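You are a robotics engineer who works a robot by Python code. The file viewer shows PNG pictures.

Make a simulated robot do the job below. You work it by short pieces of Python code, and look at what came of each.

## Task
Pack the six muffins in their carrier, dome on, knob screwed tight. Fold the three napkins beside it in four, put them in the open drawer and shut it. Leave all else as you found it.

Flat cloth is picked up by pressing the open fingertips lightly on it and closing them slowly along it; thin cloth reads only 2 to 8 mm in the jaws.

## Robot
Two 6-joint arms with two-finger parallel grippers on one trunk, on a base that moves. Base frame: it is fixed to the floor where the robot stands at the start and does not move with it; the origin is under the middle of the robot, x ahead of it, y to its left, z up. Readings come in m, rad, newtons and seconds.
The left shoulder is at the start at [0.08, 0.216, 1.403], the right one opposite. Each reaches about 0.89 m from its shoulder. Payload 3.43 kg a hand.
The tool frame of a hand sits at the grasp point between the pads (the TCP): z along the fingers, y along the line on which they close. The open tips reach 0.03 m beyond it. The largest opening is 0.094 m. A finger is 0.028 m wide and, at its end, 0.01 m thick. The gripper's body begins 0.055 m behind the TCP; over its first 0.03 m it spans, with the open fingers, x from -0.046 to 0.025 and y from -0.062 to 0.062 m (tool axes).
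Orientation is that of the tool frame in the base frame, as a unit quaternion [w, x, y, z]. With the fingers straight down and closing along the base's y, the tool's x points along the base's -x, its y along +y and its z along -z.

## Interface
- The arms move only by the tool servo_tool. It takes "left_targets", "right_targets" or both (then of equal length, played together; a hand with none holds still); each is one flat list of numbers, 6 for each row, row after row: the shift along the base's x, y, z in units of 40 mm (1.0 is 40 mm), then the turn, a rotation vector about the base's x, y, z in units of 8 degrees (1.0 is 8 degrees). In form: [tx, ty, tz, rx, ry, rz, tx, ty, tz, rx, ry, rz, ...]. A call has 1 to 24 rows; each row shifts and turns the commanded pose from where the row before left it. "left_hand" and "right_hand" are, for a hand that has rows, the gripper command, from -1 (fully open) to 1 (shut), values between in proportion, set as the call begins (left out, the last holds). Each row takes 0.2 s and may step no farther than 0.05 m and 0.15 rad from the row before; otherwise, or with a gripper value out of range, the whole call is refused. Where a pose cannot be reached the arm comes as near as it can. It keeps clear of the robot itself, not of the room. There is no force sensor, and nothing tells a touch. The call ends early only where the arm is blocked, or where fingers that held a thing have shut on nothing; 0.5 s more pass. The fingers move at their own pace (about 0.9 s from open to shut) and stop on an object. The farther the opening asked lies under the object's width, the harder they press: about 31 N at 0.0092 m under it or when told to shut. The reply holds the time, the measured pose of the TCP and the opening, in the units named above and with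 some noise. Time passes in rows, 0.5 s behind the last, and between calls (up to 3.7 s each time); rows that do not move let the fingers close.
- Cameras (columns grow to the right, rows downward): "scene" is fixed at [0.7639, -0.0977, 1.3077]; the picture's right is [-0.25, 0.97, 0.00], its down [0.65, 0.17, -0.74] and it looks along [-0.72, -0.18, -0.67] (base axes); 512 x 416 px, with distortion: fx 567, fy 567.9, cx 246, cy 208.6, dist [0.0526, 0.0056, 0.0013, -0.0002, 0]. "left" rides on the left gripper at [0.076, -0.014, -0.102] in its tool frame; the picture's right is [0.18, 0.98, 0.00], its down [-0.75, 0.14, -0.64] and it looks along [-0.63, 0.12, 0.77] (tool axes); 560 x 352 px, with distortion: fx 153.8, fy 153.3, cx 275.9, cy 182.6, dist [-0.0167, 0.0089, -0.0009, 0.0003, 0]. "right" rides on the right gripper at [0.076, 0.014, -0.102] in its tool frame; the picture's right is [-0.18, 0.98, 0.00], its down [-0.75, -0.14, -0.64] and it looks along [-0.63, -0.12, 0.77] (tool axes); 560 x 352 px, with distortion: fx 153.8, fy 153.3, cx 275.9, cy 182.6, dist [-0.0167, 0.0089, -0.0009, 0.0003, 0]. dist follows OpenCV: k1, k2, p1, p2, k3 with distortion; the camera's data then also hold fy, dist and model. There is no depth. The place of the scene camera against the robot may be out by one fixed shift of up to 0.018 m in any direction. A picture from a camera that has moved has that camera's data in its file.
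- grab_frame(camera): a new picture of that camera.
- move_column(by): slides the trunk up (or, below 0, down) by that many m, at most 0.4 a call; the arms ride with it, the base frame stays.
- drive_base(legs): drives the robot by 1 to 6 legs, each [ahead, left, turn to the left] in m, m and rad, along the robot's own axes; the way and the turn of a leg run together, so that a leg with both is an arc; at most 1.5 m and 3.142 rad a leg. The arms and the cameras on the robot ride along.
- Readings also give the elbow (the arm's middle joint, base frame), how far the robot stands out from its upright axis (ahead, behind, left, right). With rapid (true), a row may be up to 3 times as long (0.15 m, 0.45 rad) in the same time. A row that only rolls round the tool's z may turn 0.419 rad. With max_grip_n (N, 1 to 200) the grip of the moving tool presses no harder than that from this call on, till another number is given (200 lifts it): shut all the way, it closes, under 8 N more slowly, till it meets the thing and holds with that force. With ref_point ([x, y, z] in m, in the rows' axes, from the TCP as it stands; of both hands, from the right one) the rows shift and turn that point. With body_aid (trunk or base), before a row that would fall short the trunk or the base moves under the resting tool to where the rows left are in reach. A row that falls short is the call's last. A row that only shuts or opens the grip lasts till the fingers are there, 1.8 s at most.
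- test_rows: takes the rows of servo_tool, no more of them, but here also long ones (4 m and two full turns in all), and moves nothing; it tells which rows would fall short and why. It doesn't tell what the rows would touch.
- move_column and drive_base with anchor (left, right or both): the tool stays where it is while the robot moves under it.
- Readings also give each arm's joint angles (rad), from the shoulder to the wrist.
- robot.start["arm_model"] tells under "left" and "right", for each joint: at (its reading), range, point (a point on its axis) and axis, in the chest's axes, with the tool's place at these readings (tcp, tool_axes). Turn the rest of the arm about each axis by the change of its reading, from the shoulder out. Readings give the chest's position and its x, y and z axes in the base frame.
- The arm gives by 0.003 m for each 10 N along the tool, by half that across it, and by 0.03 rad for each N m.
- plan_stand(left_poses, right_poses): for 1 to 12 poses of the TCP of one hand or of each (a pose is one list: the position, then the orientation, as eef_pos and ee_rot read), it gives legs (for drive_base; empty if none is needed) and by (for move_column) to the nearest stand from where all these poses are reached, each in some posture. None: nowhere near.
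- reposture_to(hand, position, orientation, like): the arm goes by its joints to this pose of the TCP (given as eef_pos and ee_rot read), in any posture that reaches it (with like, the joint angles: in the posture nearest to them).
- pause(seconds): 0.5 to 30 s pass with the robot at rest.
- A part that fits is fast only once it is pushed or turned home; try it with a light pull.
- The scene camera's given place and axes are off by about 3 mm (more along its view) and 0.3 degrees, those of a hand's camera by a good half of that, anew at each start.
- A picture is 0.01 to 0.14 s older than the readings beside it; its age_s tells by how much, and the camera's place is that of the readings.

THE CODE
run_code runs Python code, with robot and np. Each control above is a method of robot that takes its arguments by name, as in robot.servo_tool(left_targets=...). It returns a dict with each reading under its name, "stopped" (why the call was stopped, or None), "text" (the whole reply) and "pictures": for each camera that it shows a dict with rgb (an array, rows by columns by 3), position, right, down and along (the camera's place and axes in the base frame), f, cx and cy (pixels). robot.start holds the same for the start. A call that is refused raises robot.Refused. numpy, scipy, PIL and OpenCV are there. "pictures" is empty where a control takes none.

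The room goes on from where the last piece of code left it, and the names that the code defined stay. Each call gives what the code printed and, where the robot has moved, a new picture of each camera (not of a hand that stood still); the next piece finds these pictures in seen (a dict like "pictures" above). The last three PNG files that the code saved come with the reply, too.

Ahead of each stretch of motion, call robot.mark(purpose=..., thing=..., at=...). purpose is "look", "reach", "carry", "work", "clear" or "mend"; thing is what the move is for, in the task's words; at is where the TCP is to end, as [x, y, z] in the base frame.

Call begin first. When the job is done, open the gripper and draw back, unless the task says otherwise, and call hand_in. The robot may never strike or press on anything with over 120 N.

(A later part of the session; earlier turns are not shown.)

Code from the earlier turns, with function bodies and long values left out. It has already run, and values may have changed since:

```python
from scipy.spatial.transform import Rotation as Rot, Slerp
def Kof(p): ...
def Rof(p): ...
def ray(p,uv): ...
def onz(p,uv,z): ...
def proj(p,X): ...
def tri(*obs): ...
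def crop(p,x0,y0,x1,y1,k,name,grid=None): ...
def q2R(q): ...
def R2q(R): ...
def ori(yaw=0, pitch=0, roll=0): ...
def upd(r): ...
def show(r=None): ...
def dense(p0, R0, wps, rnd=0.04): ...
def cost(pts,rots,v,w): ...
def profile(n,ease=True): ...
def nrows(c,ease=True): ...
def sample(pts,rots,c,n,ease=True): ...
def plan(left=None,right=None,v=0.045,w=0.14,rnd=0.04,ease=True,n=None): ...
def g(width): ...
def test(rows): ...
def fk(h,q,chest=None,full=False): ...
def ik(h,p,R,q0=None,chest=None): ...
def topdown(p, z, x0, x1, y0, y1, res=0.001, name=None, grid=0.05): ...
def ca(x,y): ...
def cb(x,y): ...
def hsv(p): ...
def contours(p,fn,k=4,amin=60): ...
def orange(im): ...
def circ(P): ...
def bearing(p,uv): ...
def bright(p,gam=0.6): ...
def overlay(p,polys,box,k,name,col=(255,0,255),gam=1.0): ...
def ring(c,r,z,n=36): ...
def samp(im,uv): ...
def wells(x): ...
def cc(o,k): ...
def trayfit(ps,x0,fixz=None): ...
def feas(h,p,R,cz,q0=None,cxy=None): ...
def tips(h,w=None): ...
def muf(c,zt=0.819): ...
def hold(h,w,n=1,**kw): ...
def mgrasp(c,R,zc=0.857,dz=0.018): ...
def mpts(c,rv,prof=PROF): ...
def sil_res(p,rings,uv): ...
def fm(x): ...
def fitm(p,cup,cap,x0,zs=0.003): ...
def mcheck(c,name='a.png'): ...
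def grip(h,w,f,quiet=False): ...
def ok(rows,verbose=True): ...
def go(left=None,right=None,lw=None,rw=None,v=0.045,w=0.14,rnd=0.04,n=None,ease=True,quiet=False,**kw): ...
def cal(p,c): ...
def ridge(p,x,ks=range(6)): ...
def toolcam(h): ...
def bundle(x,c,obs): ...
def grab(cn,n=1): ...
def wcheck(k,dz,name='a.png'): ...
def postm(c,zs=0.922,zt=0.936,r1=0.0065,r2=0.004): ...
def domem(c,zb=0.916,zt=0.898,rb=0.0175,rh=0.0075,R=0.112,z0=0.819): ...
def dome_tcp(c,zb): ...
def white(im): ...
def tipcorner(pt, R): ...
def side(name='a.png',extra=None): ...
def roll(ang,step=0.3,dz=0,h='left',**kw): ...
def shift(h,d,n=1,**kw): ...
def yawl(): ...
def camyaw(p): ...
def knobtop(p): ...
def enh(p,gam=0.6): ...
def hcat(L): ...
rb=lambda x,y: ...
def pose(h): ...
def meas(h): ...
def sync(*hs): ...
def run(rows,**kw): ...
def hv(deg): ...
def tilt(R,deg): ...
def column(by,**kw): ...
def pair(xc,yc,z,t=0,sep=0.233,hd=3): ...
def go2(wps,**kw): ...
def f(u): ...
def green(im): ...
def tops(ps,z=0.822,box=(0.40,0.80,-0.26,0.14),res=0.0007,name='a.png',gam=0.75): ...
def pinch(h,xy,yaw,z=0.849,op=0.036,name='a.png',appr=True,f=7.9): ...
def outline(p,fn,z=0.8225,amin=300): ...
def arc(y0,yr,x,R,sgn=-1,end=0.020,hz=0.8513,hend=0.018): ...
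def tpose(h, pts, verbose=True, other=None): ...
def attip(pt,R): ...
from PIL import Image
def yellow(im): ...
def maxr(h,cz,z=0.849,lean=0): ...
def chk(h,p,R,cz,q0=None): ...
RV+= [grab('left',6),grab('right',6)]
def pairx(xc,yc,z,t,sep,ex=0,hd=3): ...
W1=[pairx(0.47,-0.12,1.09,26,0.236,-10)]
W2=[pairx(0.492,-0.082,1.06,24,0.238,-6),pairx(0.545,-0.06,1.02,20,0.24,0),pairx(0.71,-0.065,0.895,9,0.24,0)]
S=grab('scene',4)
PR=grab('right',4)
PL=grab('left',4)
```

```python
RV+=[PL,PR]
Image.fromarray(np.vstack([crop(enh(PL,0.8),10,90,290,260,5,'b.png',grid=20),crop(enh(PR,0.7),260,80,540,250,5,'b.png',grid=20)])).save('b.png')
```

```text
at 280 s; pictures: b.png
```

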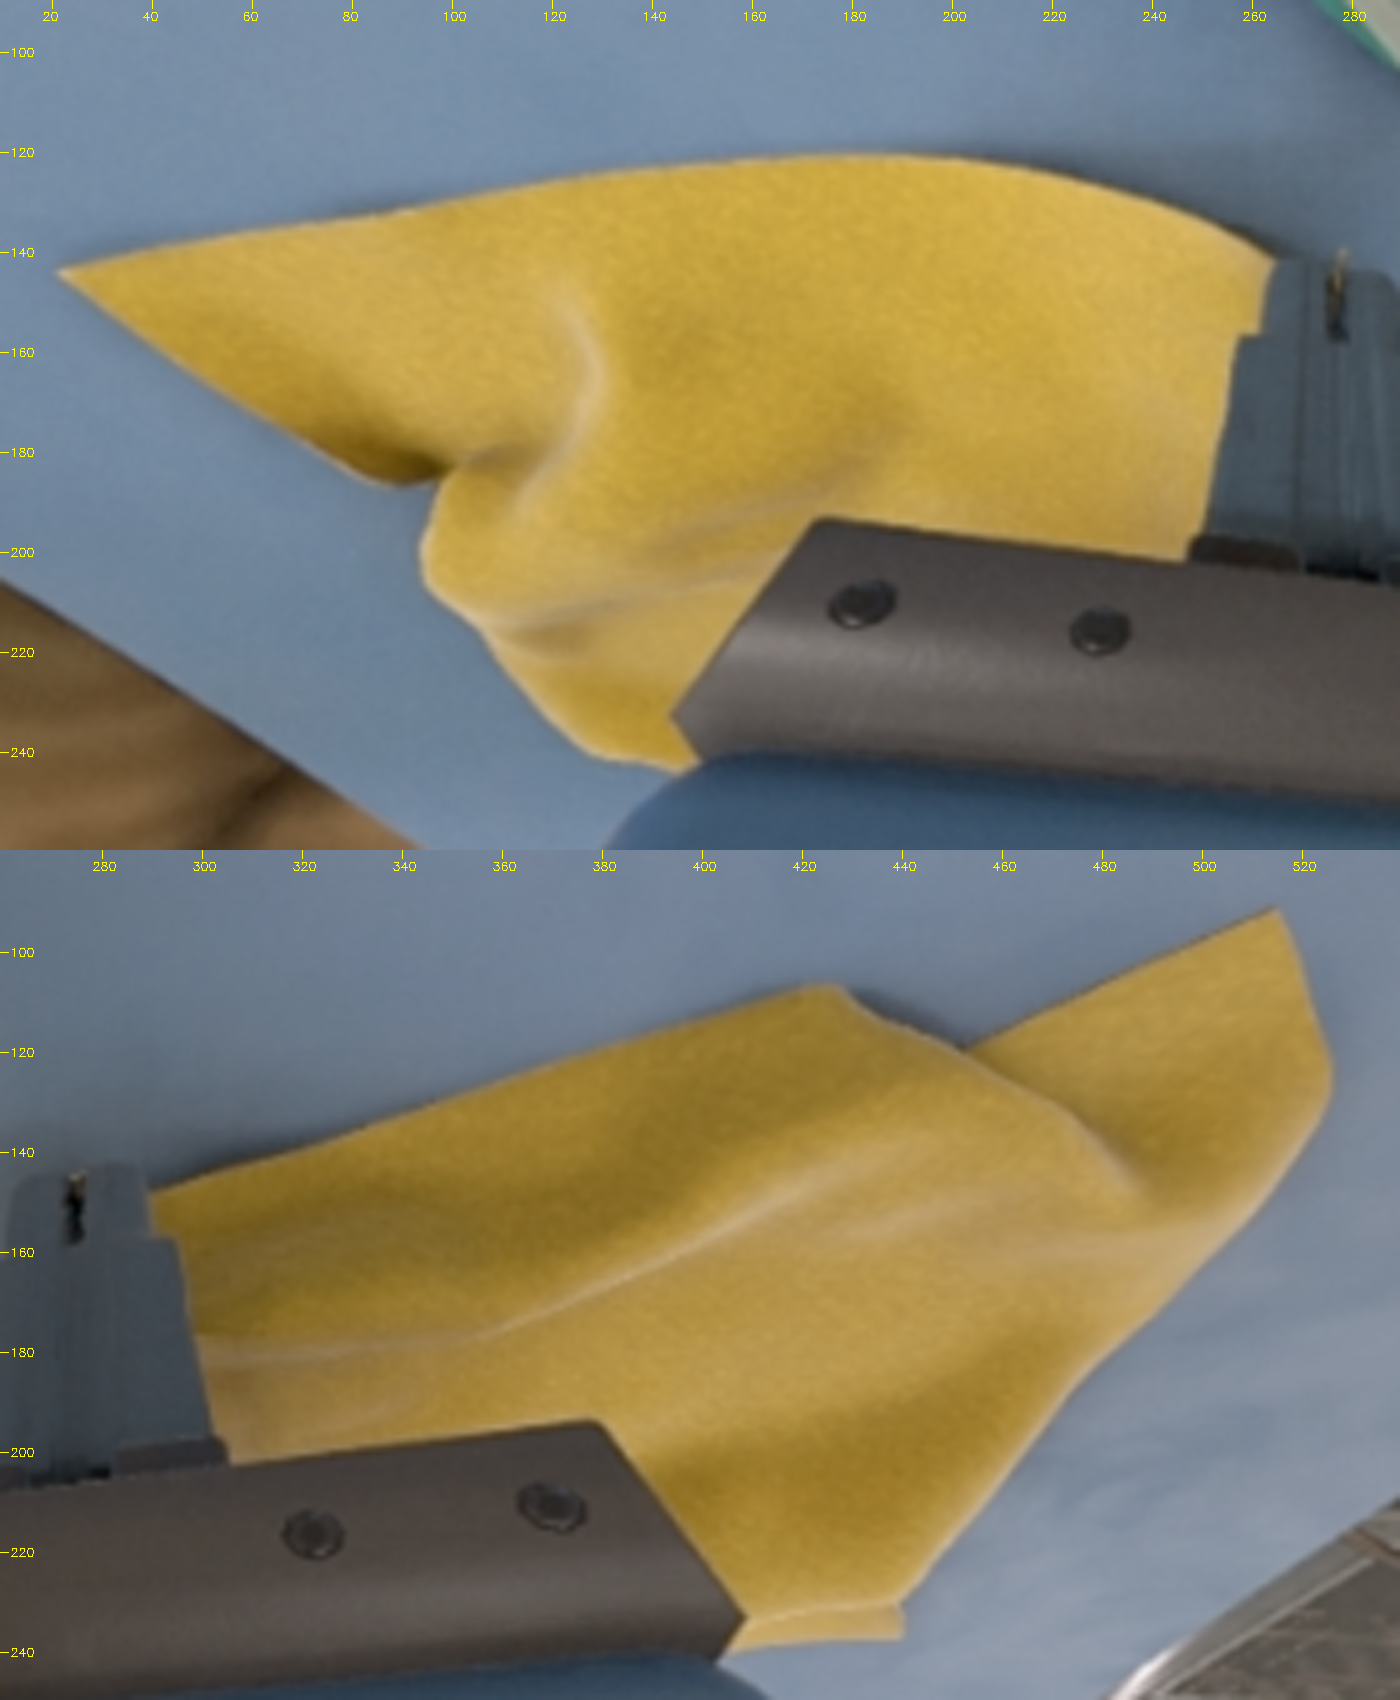

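```python
W=[pair(0.712,-0.066,0.860,5,0.242)]
go2(W,v=0.02,quiet=True)
robot.mark(purpose='clear',thing='yellow napkin: let go of the far edge',at=[0.70,-0.187,0.90])
r=run({'left':np.zeros((2,6)),'right':np.zeros((2,6))},lw=0.036,rw=0.036,quiet=True); show()
PR=grab('right',3);PL=grab('left',3)
tops([PL,PR],z=0.822,box=(0.42,0.80,-0.28,0.14),res=0.0006,name='a.png')
```

```text
left off command by [-0.0016 -0.0018 -0.0002]
right off command by [ 0.0011 -0.0008 -0.0001]
t 282.0 stopped None
  left [0.7057, 0.0552, 0.8597] ypr [-87.5   0.5   4.9] w 0.036 q [-0.232, 0.557, 0.0, 0.658, -0.017, -1.127, -1.283] elb [0.411, 0.123, 1.21]
  right [0.7194, -0.1876, 0.8599] ypr [92.7 -0.6 -4.7] w 0.0363 q [-0.14, 0.6, 0.0, 0.578, -0.019, -1.096, -1.475] elb [0.425, -0.224, 1.22]
at 282 s; pictures: scene, right, left, a.png
```

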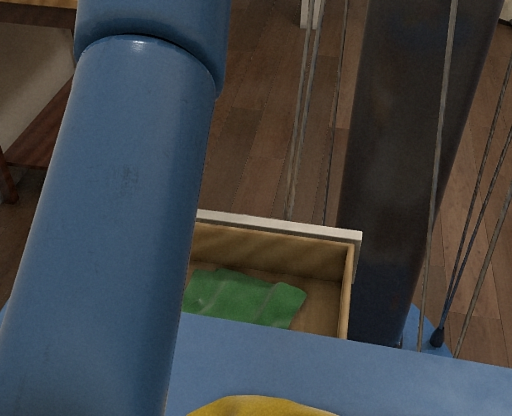

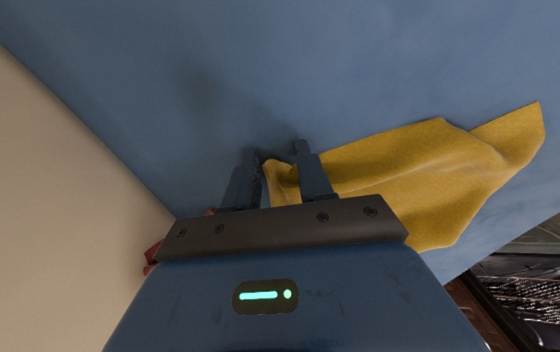

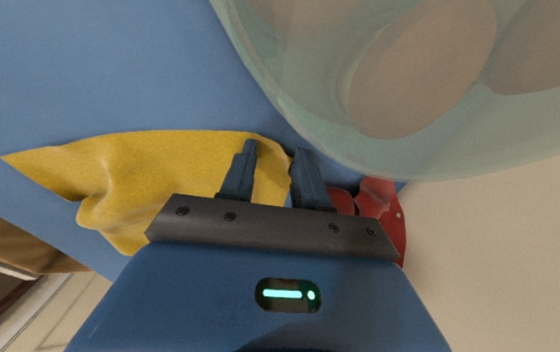

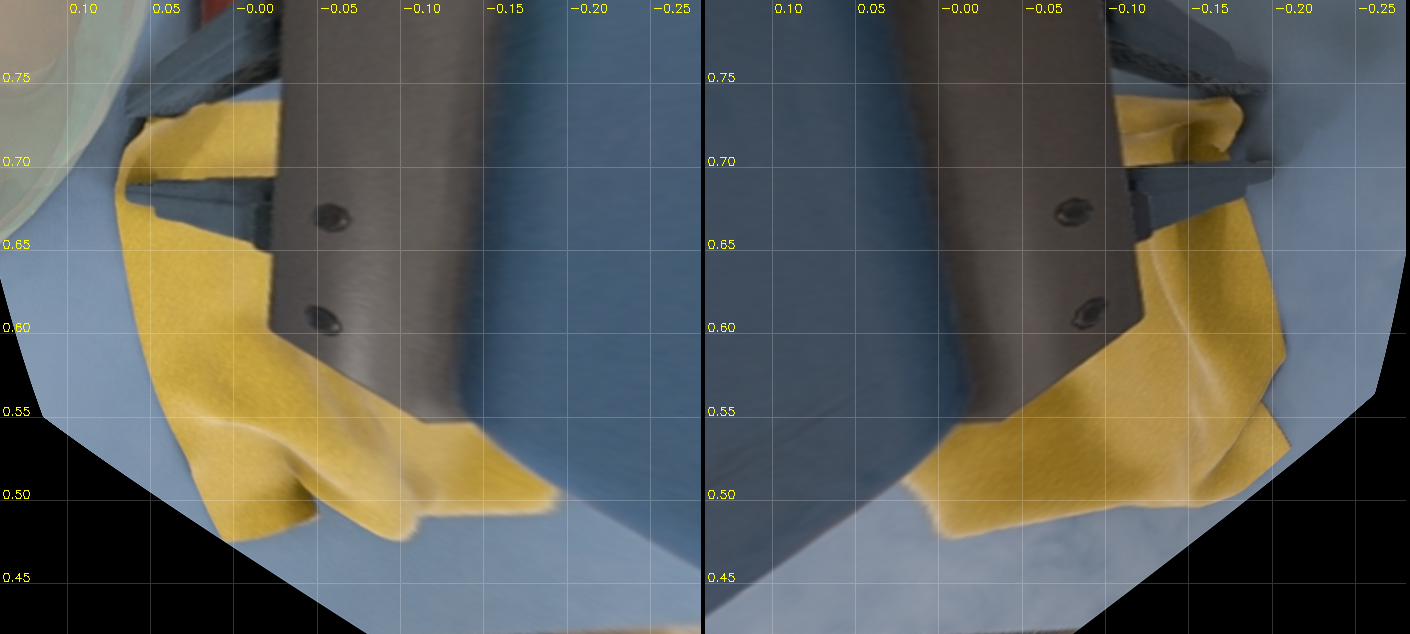

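```python
robot.mark(purpose='reach',thing='yellow napkin, two near corners',at=[0.53,-0.19,0.849])
L=[([0.70,0.056,0.90],tilt(ori(-87),4)),([0.60,0.03,0.925],ori(-78)),([0.497,0.002,0.90],ori(-67))]
Rw=[([0.715,-0.188,0.90],tilt(ori(93),4)),([0.62,-0.19,0.925],ori(105)),([0.532,-0.192,0.90],ori(120))]
go(left=L,right=Rw,v=0.04,rnd=0.03,quiet=True); show()
PR=grab('right',4);PL=grab('left',4)
tops([PL,PR],z=0.822,box=(0.42,0.80,-0.28,0.14),res=0.0006,name='a.png')
Image.fromarray(np.vstack([crop(enh(PL,0.8),220,70,500,240,5,'b.png',grid=20),crop(enh(PR,0.7),70,70,350,240,5,'b.png',grid=20)])).save('b.png')
```

```text
t 284.1 stopped None
  left [0.4967, 0.0025, 0.9] ypr [-67.2   0.1   0.2] w 0.036 q [-0.515, -0.021, 0.0, 1.613, -0.002, -1.59, -0.651] elb [0.22, 0.161, 1.135]
  right [0.5322, -0.193, 0.9] ypr [119.7  -0.1  -0.3] w 0.0363 q [-0.187, -0.03, 0.0, 1.623, 0.0, -1.588, -1.906] elb [0.218, -0.251, 1.135]
at 284 s; pictures: scene, right, left, a.png, b.png
```

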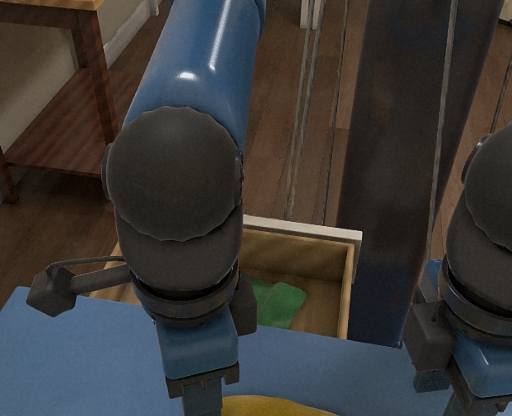

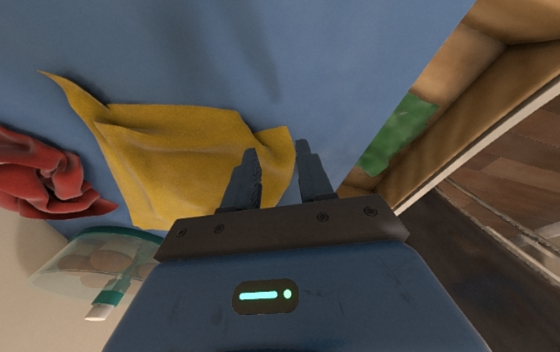

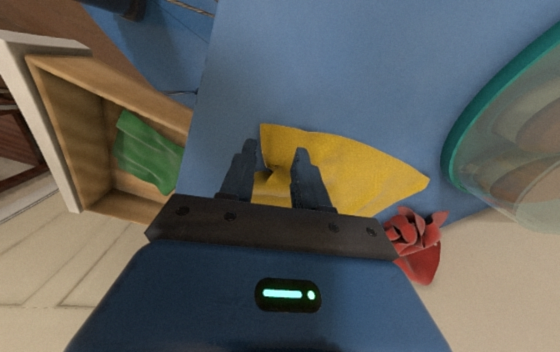

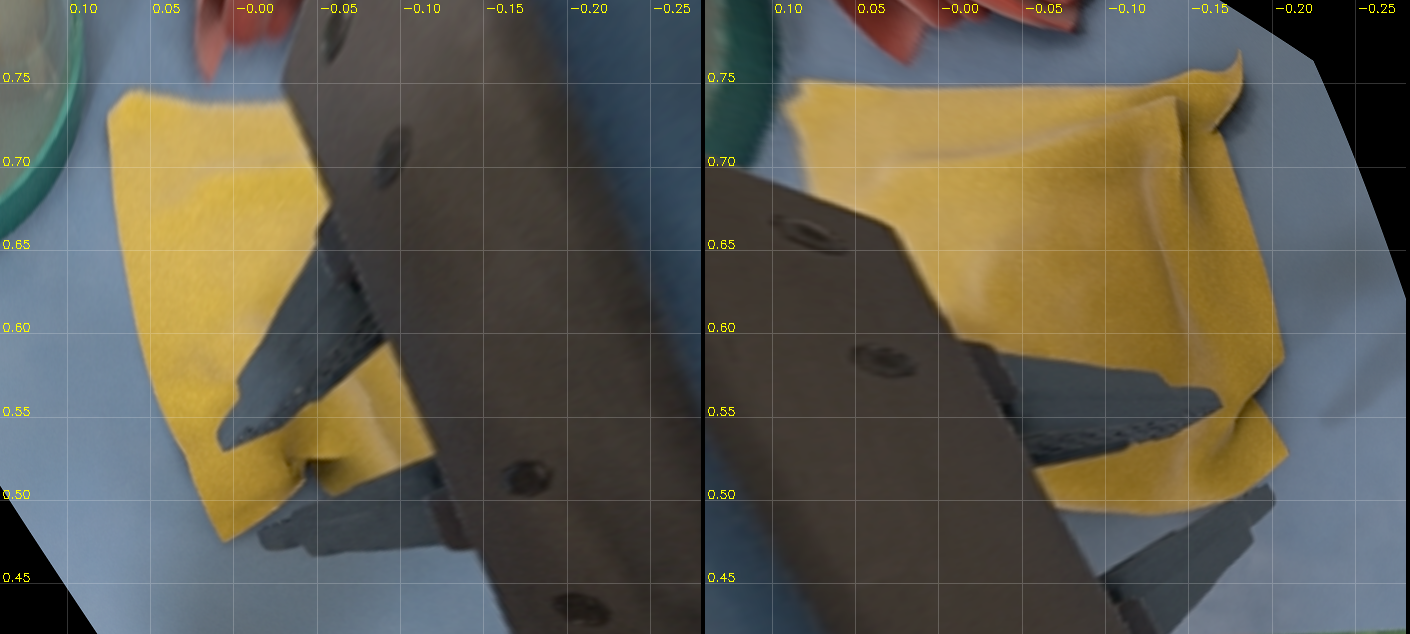

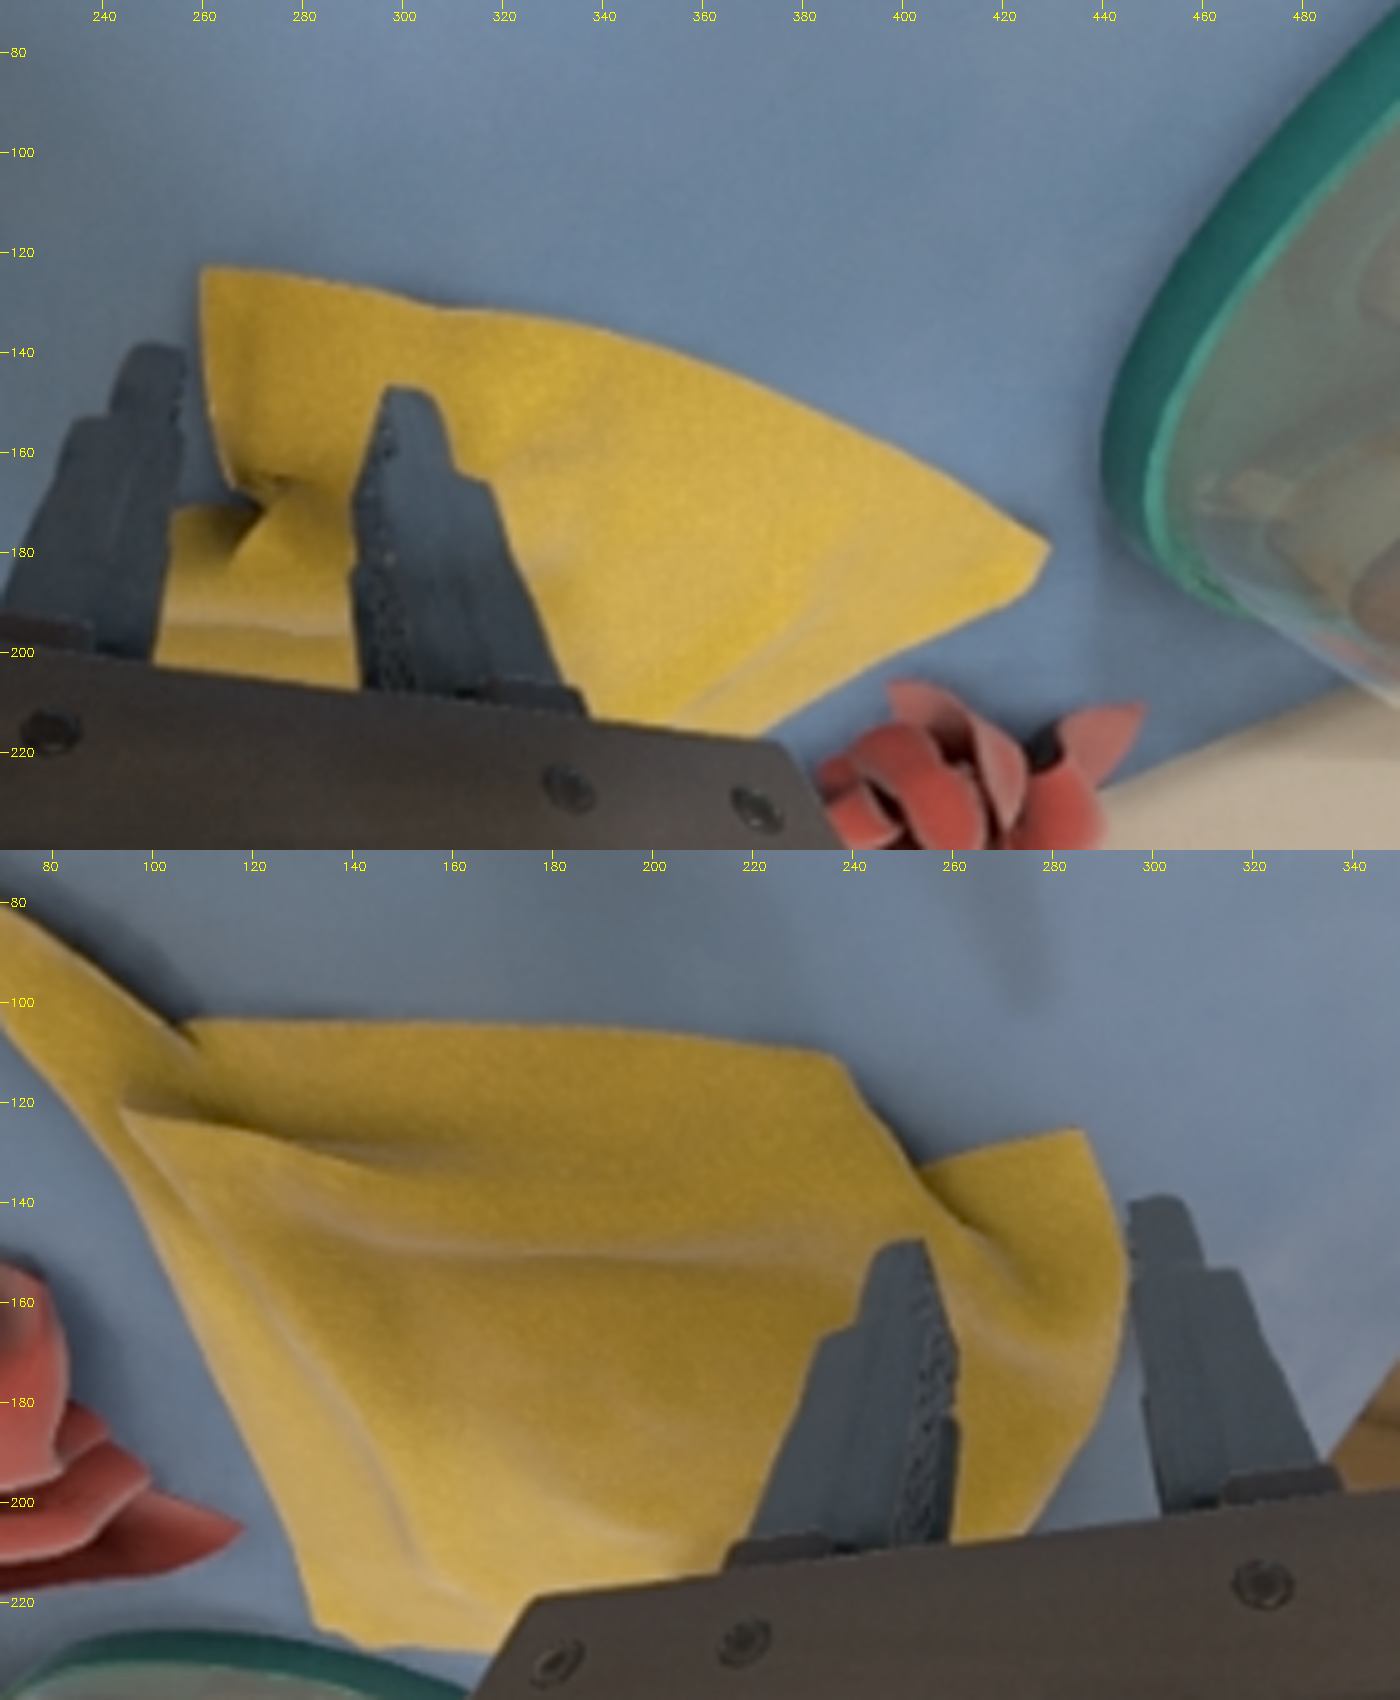

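```python
PR=grab('right',12); RV+=[PR,grab('left',8)]
crop(enh(PR,0.65),30,55,170,165,10,'b.png',grid=10);
Image.fromarray(topdown(enh(PR,0.65),0.83,0.64,0.79,-0.22,-0.06,0.00016,grid=0.02)).save('a.png')
print(PR['position'])
```

```text
[ 0.5571 -0.2674  1.0031]
at 284 s; pictures: b.png, a.png
```

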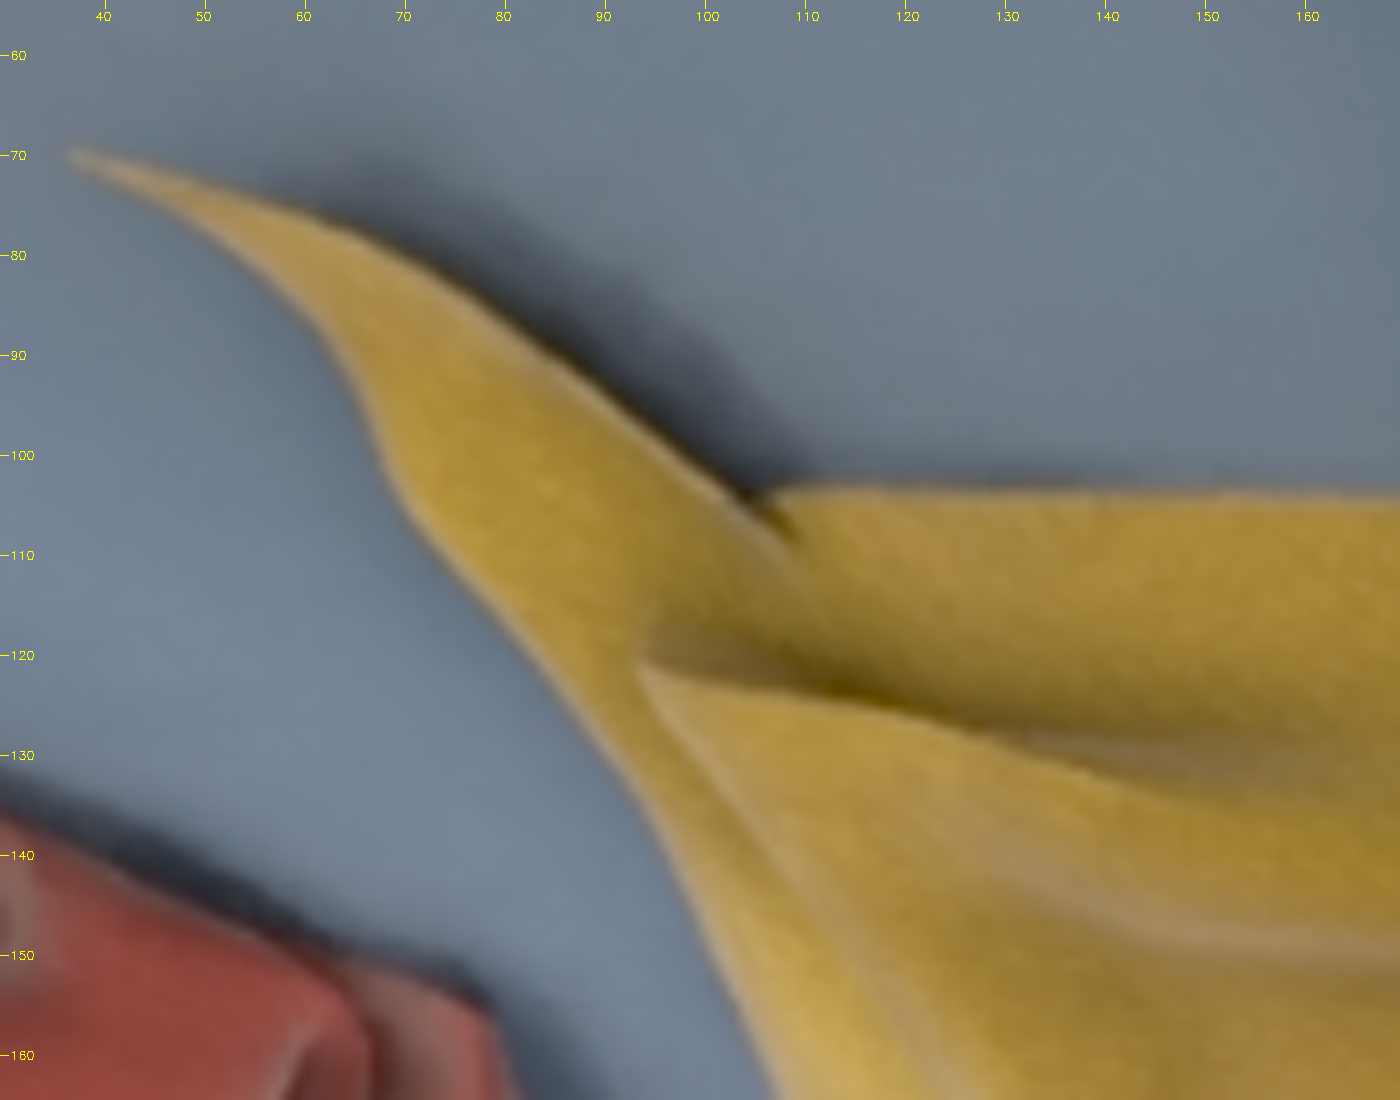

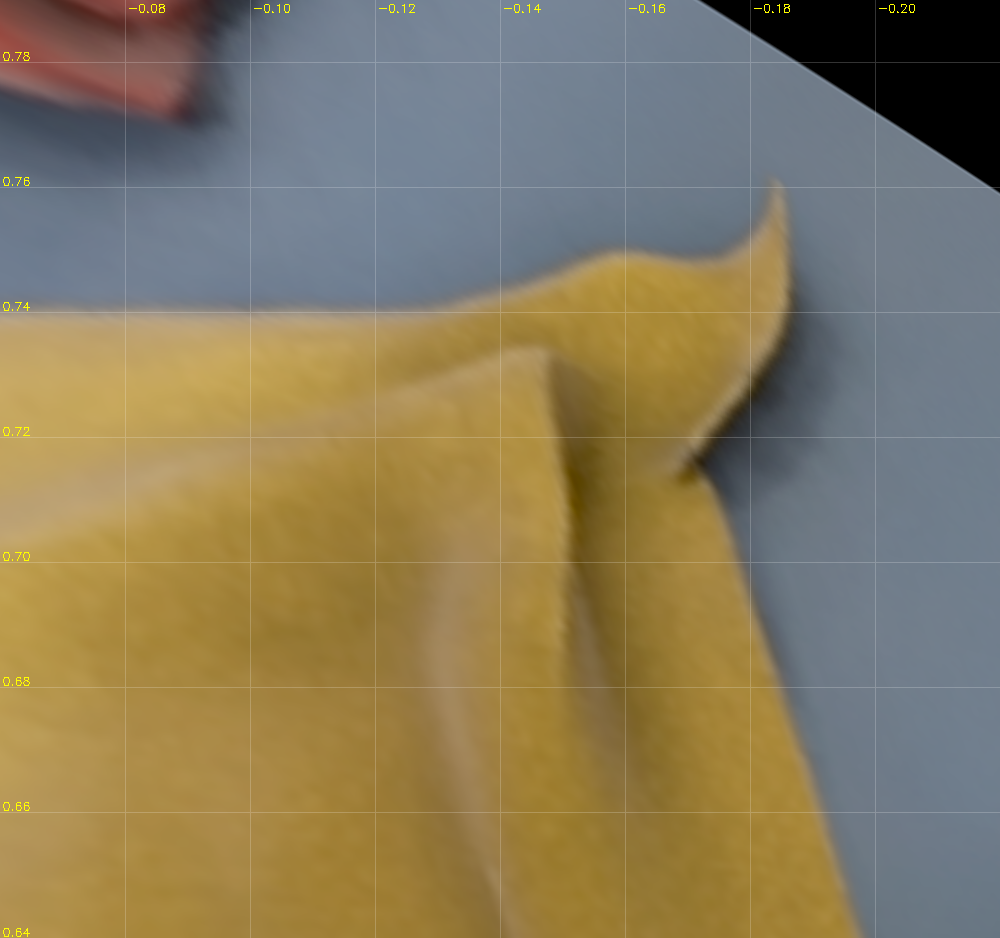

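```python
robot.mark(purpose='mend',thing='yellow napkin: smooth the puckered far corner',at=[0.713,-0.153,0.849])
go(left=[([0.493,-0.001,0.912],ori(-66))],right=[([0.62,-0.175,0.925],ori(85)),([0.713,-0.153,0.922],ori(45))],rw=0.06,lw=0.034,v=0.045,quiet=True)
column(-0.04); show()
PR2=grab('right',6)
Image.fromarray(hcat([topdown(enh(p,0.65),0.83,0.64,0.79,-0.22,-0.06,0.00025,grid=0.02) for p in (PR2,PR)])).save('a.png')
crop(enh(PR2,0.65),180,70,360,210,6,'b.png',grid=10);
```

```text
t 287.7 stopped None
  left [0.4927, -0.0001, 0.8723] ypr [-66.6   0.1   0.1] w 0.0329 q [-0.527, -0.028, 0.0, 1.662, -0.002, -1.63, -0.63] elb [0.217, 0.162, 1.095]
  right [0.7131, -0.1539, 0.8824] ypr [44.9 -0.3 -0. ] w 0.0605 q [-0.199, 0.557, 0.0, 0.869, -0.002, -1.431, -0.59] elb [0.411, -0.213, 1.17]
at 288 s; pictures: scene, right, left, a.png, b.png
```

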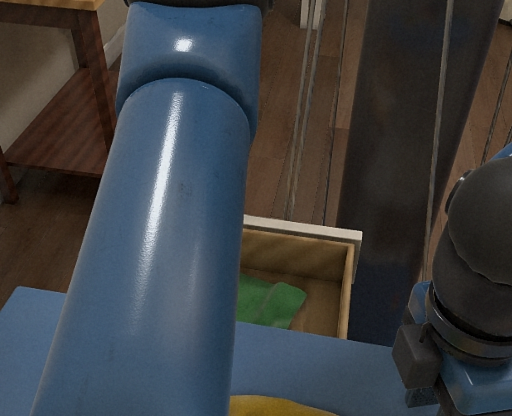

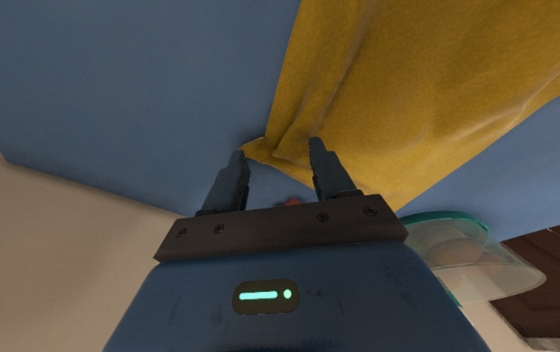

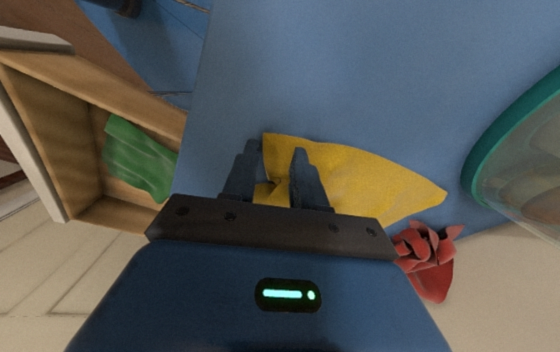

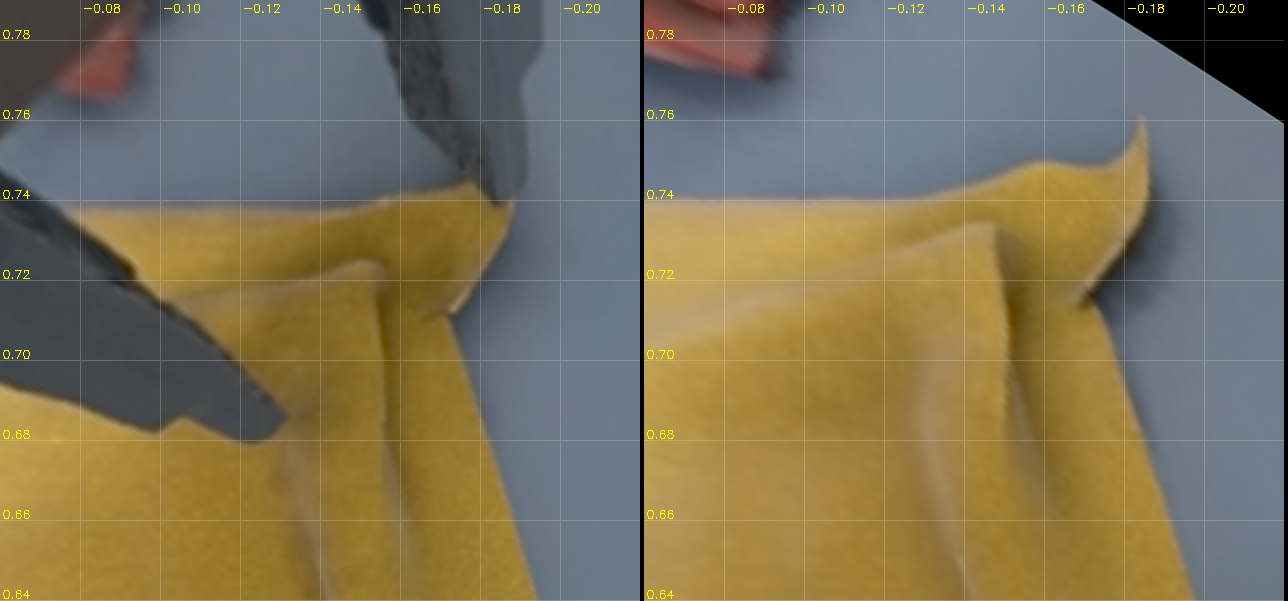

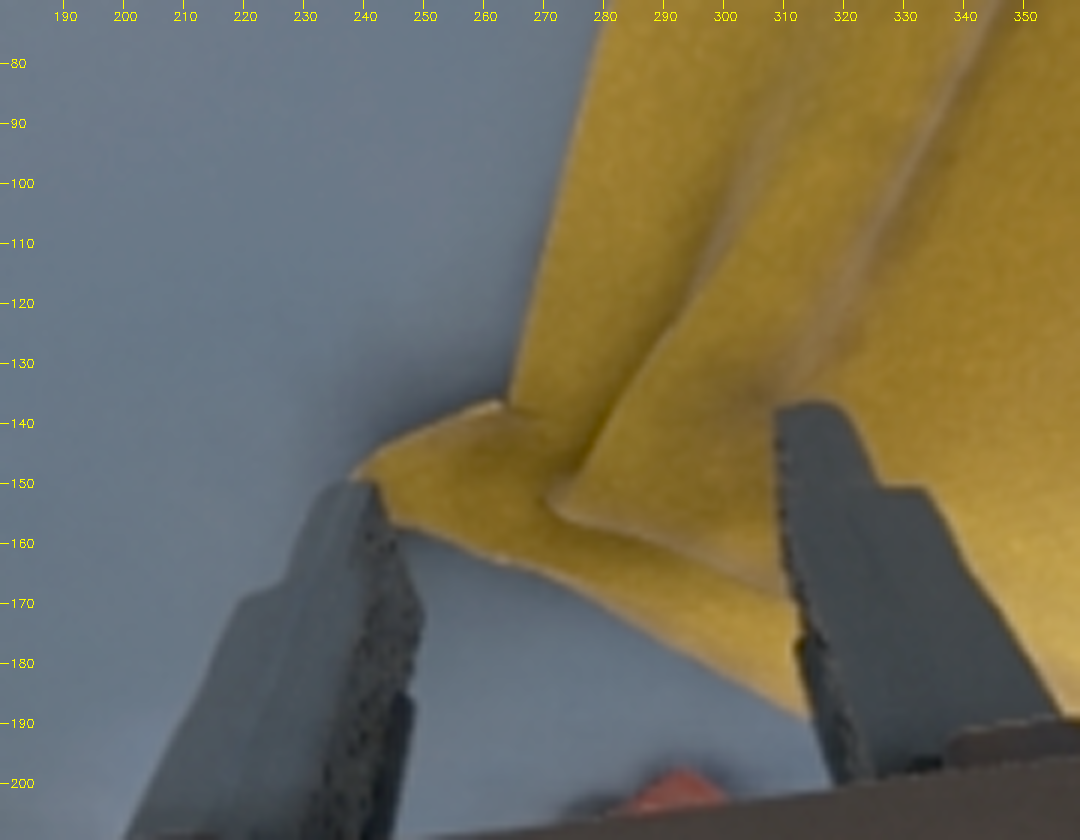

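```python
go(left=[([0.493,-0.001,0.856],ori(-66))],right=[([0.709,-0.154,0.872],ori(45)),([0.709,-0.154,0.856],ori(45))],v=0.015,rnd=0.004,quiet=True)
r=go(left=[([0.493,-0.001,0.849],ori(-66))],right=[([0.709,-0.154,0.849],ori(45))],v=0.005,quiet=True); print(r['left_eef_pos'],r['right_eef_pos'])
A0=grab('right',2);B0=grab('left',2)
r=run({'left':np.zeros((1,6)),'right':np.zeros((1,6))},lw=0.0,rw=0.094,max_grip_n=7.9,quiet=True); print(r['left_width'],r['right_width'])
A1=grab('right',2);B1=grab('left',2)
Image.fromarray(hcat([crop(enh(p,0.65),180,70,360,210,4,'b.png') for p in (A0,A1)])).save('a.png')
Image.fromarray(hcat([crop(enh(p,0.75),195,70,355,215,4,'b.png') for p in (B0,B1)])).save('b.png')
```

```text
right off command by [ 0.001  -0.0009  0.0006]
left off command by [0.     0.0005 0.0019]
right off command by [ 0.0006 -0.0006  0.0016]
[0.493, -0.0005, 0.8509] [0.7096, -0.1546, 0.8506]
left off command by [0.0001 0.0001 0.0021]
right off command by [ 0.0008 -0.0002  0.0017]
0.0019 0.0933
at 293 s; pictures: scene, right, left, a.png, b.png
```

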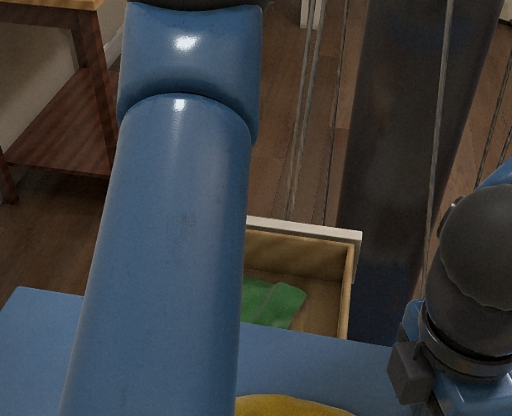

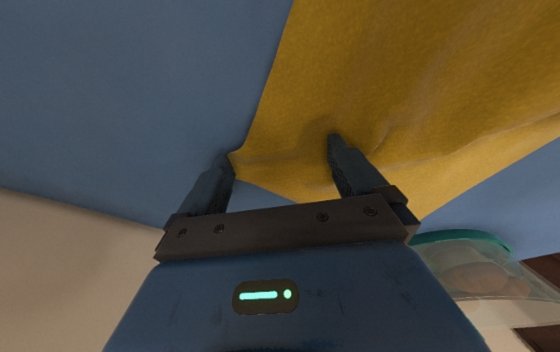

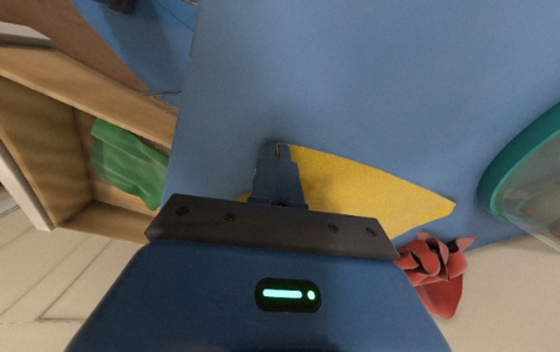

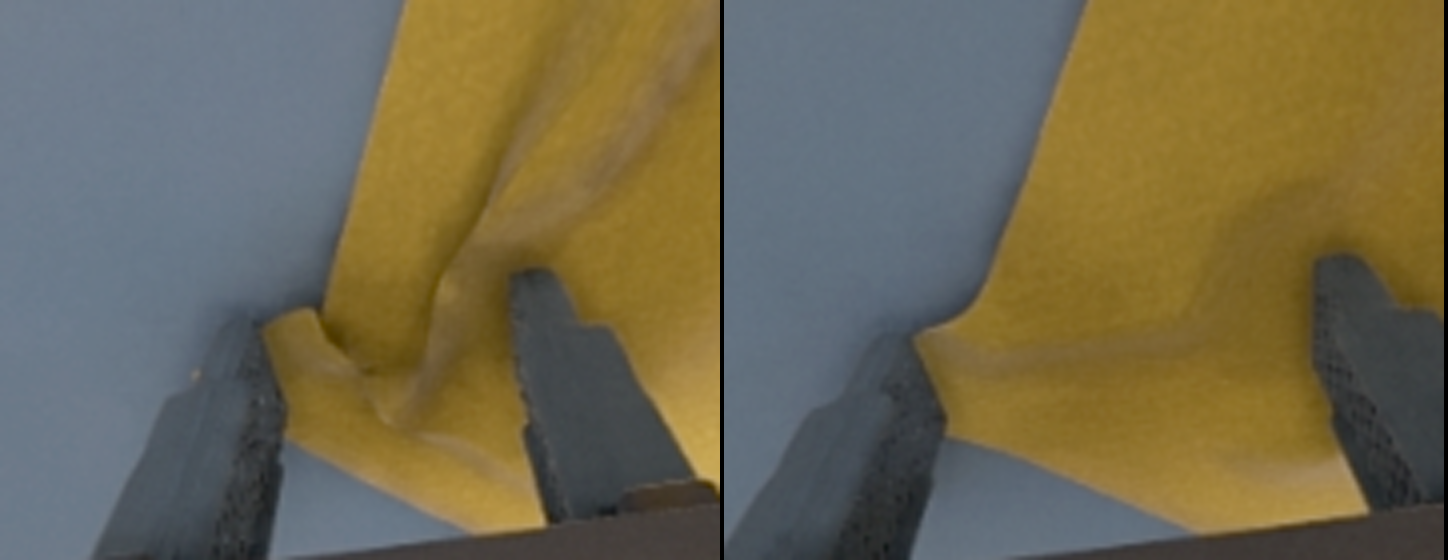

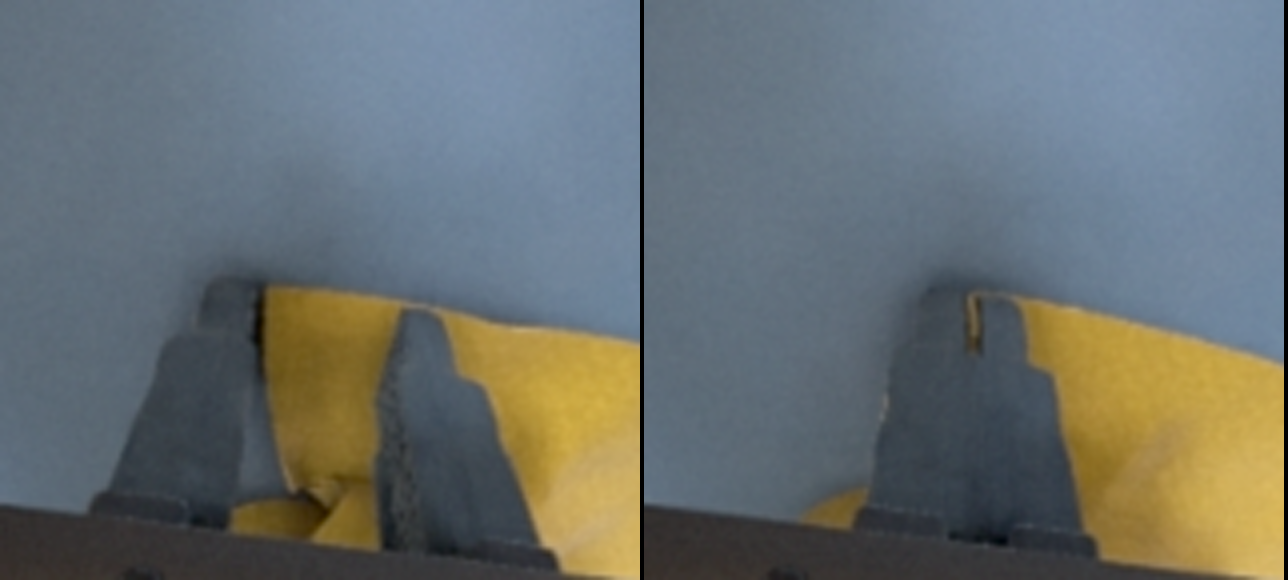

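```python
robot.mark(purpose='reach',thing='yellow napkin, near right corner',at=[0.53,-0.19,0.849])
Rw=[([0.708,-0.154,0.885],ori(47)),([0.62,-0.18,0.91],ori(85)),([0.530,-0.196,0.885],ori(120))]
go(right=Rw,v=0.045,rnd=0.025,quiet=True,max_grip_n=200) if False else None
rows=plan(right=Rw,v=0.045,rnd=0.025); print(len(rows['right']),ok(rows))
# keep the fingers wide until they are off the cloth, then narrow them on the way
run({'right':rows['right'][:3]},quiet=True) if False else None
print(np.round(np.cumsum(rows['right'][:,2])*0.04,3))
```

```text
12 True
[0.025 0.04  0.045 0.049 0.054 0.057 0.057 0.053 0.048 0.042 0.038 0.036]
at 293 s; pictures: scene
```

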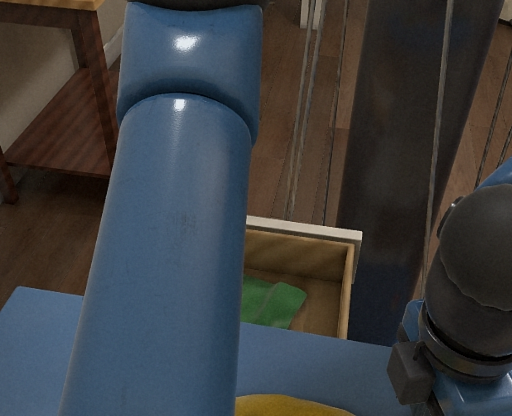

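```python
go(right=Rw,rw=0.033,v=0.045,rnd=0.025,quiet=True); show()
PR=grab('right',6);PL=grab('left',4)
tops([PL,PR],z=0.822,box=(0.42,0.80,-0.28,0.14),res=0.0006,name='a.png')
Image.fromarray(topdown(enh(PR,0.65),0.822,0.47,0.62,-0.25,-0.11,0.0002,grid=0.02)).save('b.png')
```

```text
t 296.0 stopped None
  left [0.4933, -0.001, 0.8511] ypr [-66.1   0.1   0.2] w 0.0019 q [-0.529, -0.021, 0.0, 1.587, 0.0, -1.562, -0.621] elb [0.22, 0.16, 1.095]
  right [0.5303, -0.1966, 0.8857] ypr [120.3  -0.2  -0.1] w 0.0542 q [-0.18, -0.037, 0.0, 1.712, -0.003, -1.674, -1.923] elb [0.215, -0.252, 1.094]
at 297 s; pictures: scene, right, a.png, b.png
```

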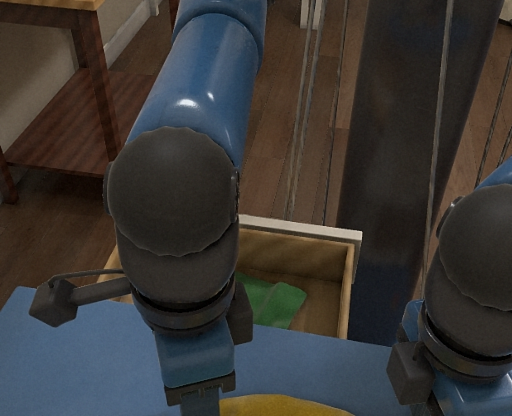

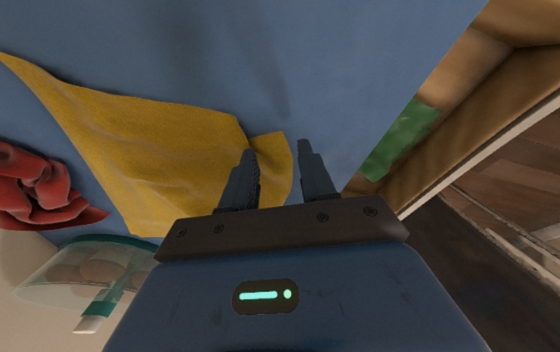

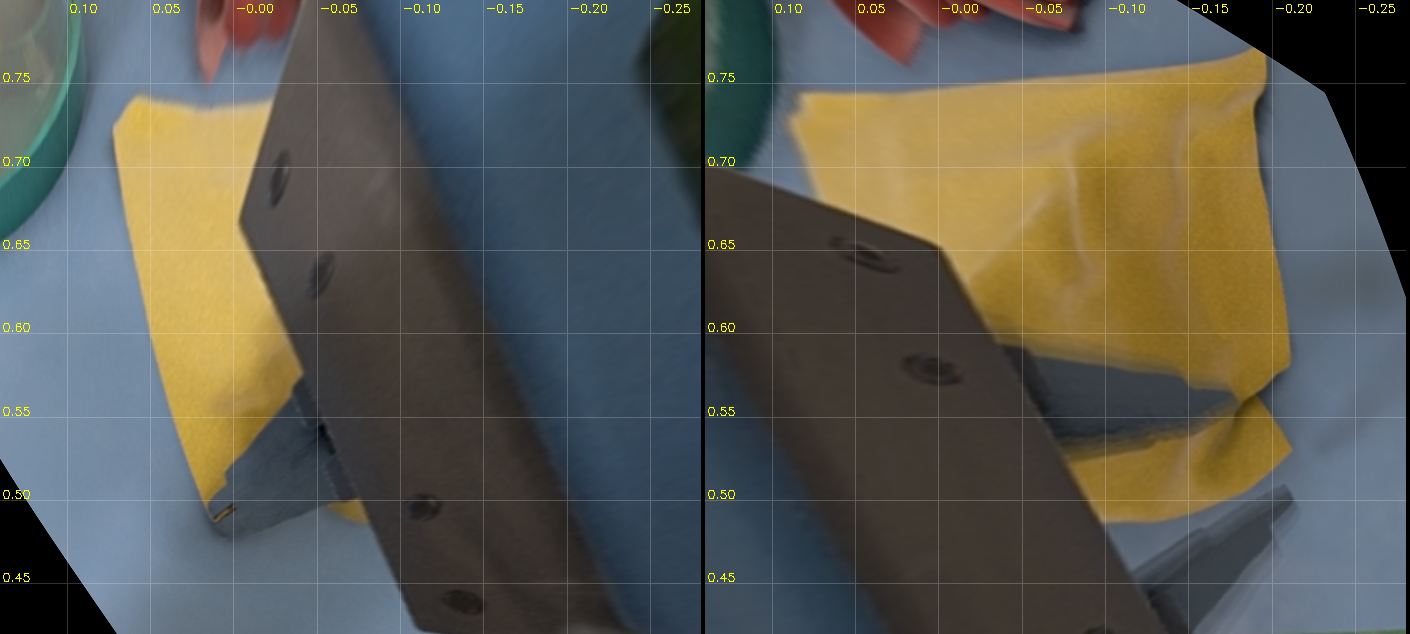

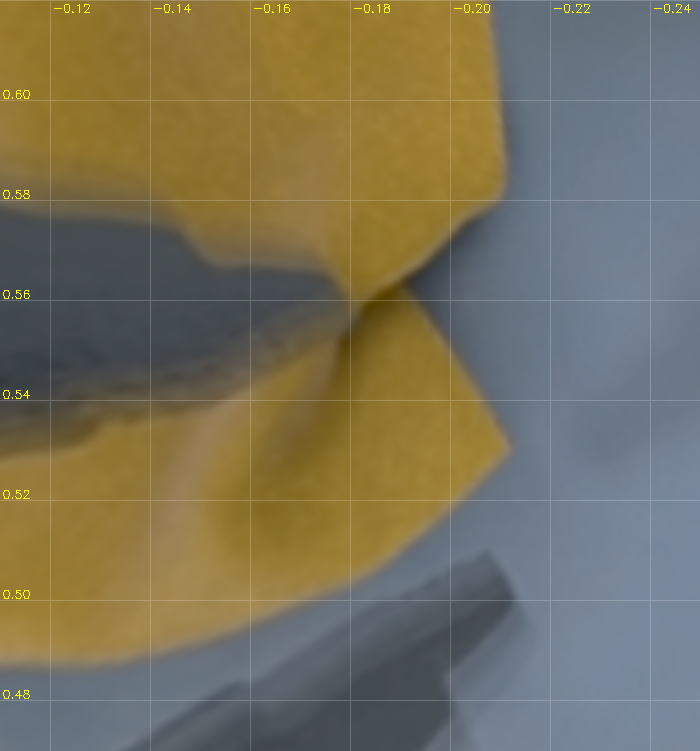

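```python
r=go(right=[([0.533,-0.196,0.857],ori(127))],v=0.02,rw=0.033,quiet=True); print(r['right_width'])
r=pinch('right',[0.533,-0.196],127,appr=False)
```

```text
0.0332
right off command by [ 0.0006 -0.0011  0.0032]
right off command by [ 0.0017 -0.0001  0.003 ]
contact z 0.8522 width 0.0
at 301 s; pictures: scene, right, a.png
```

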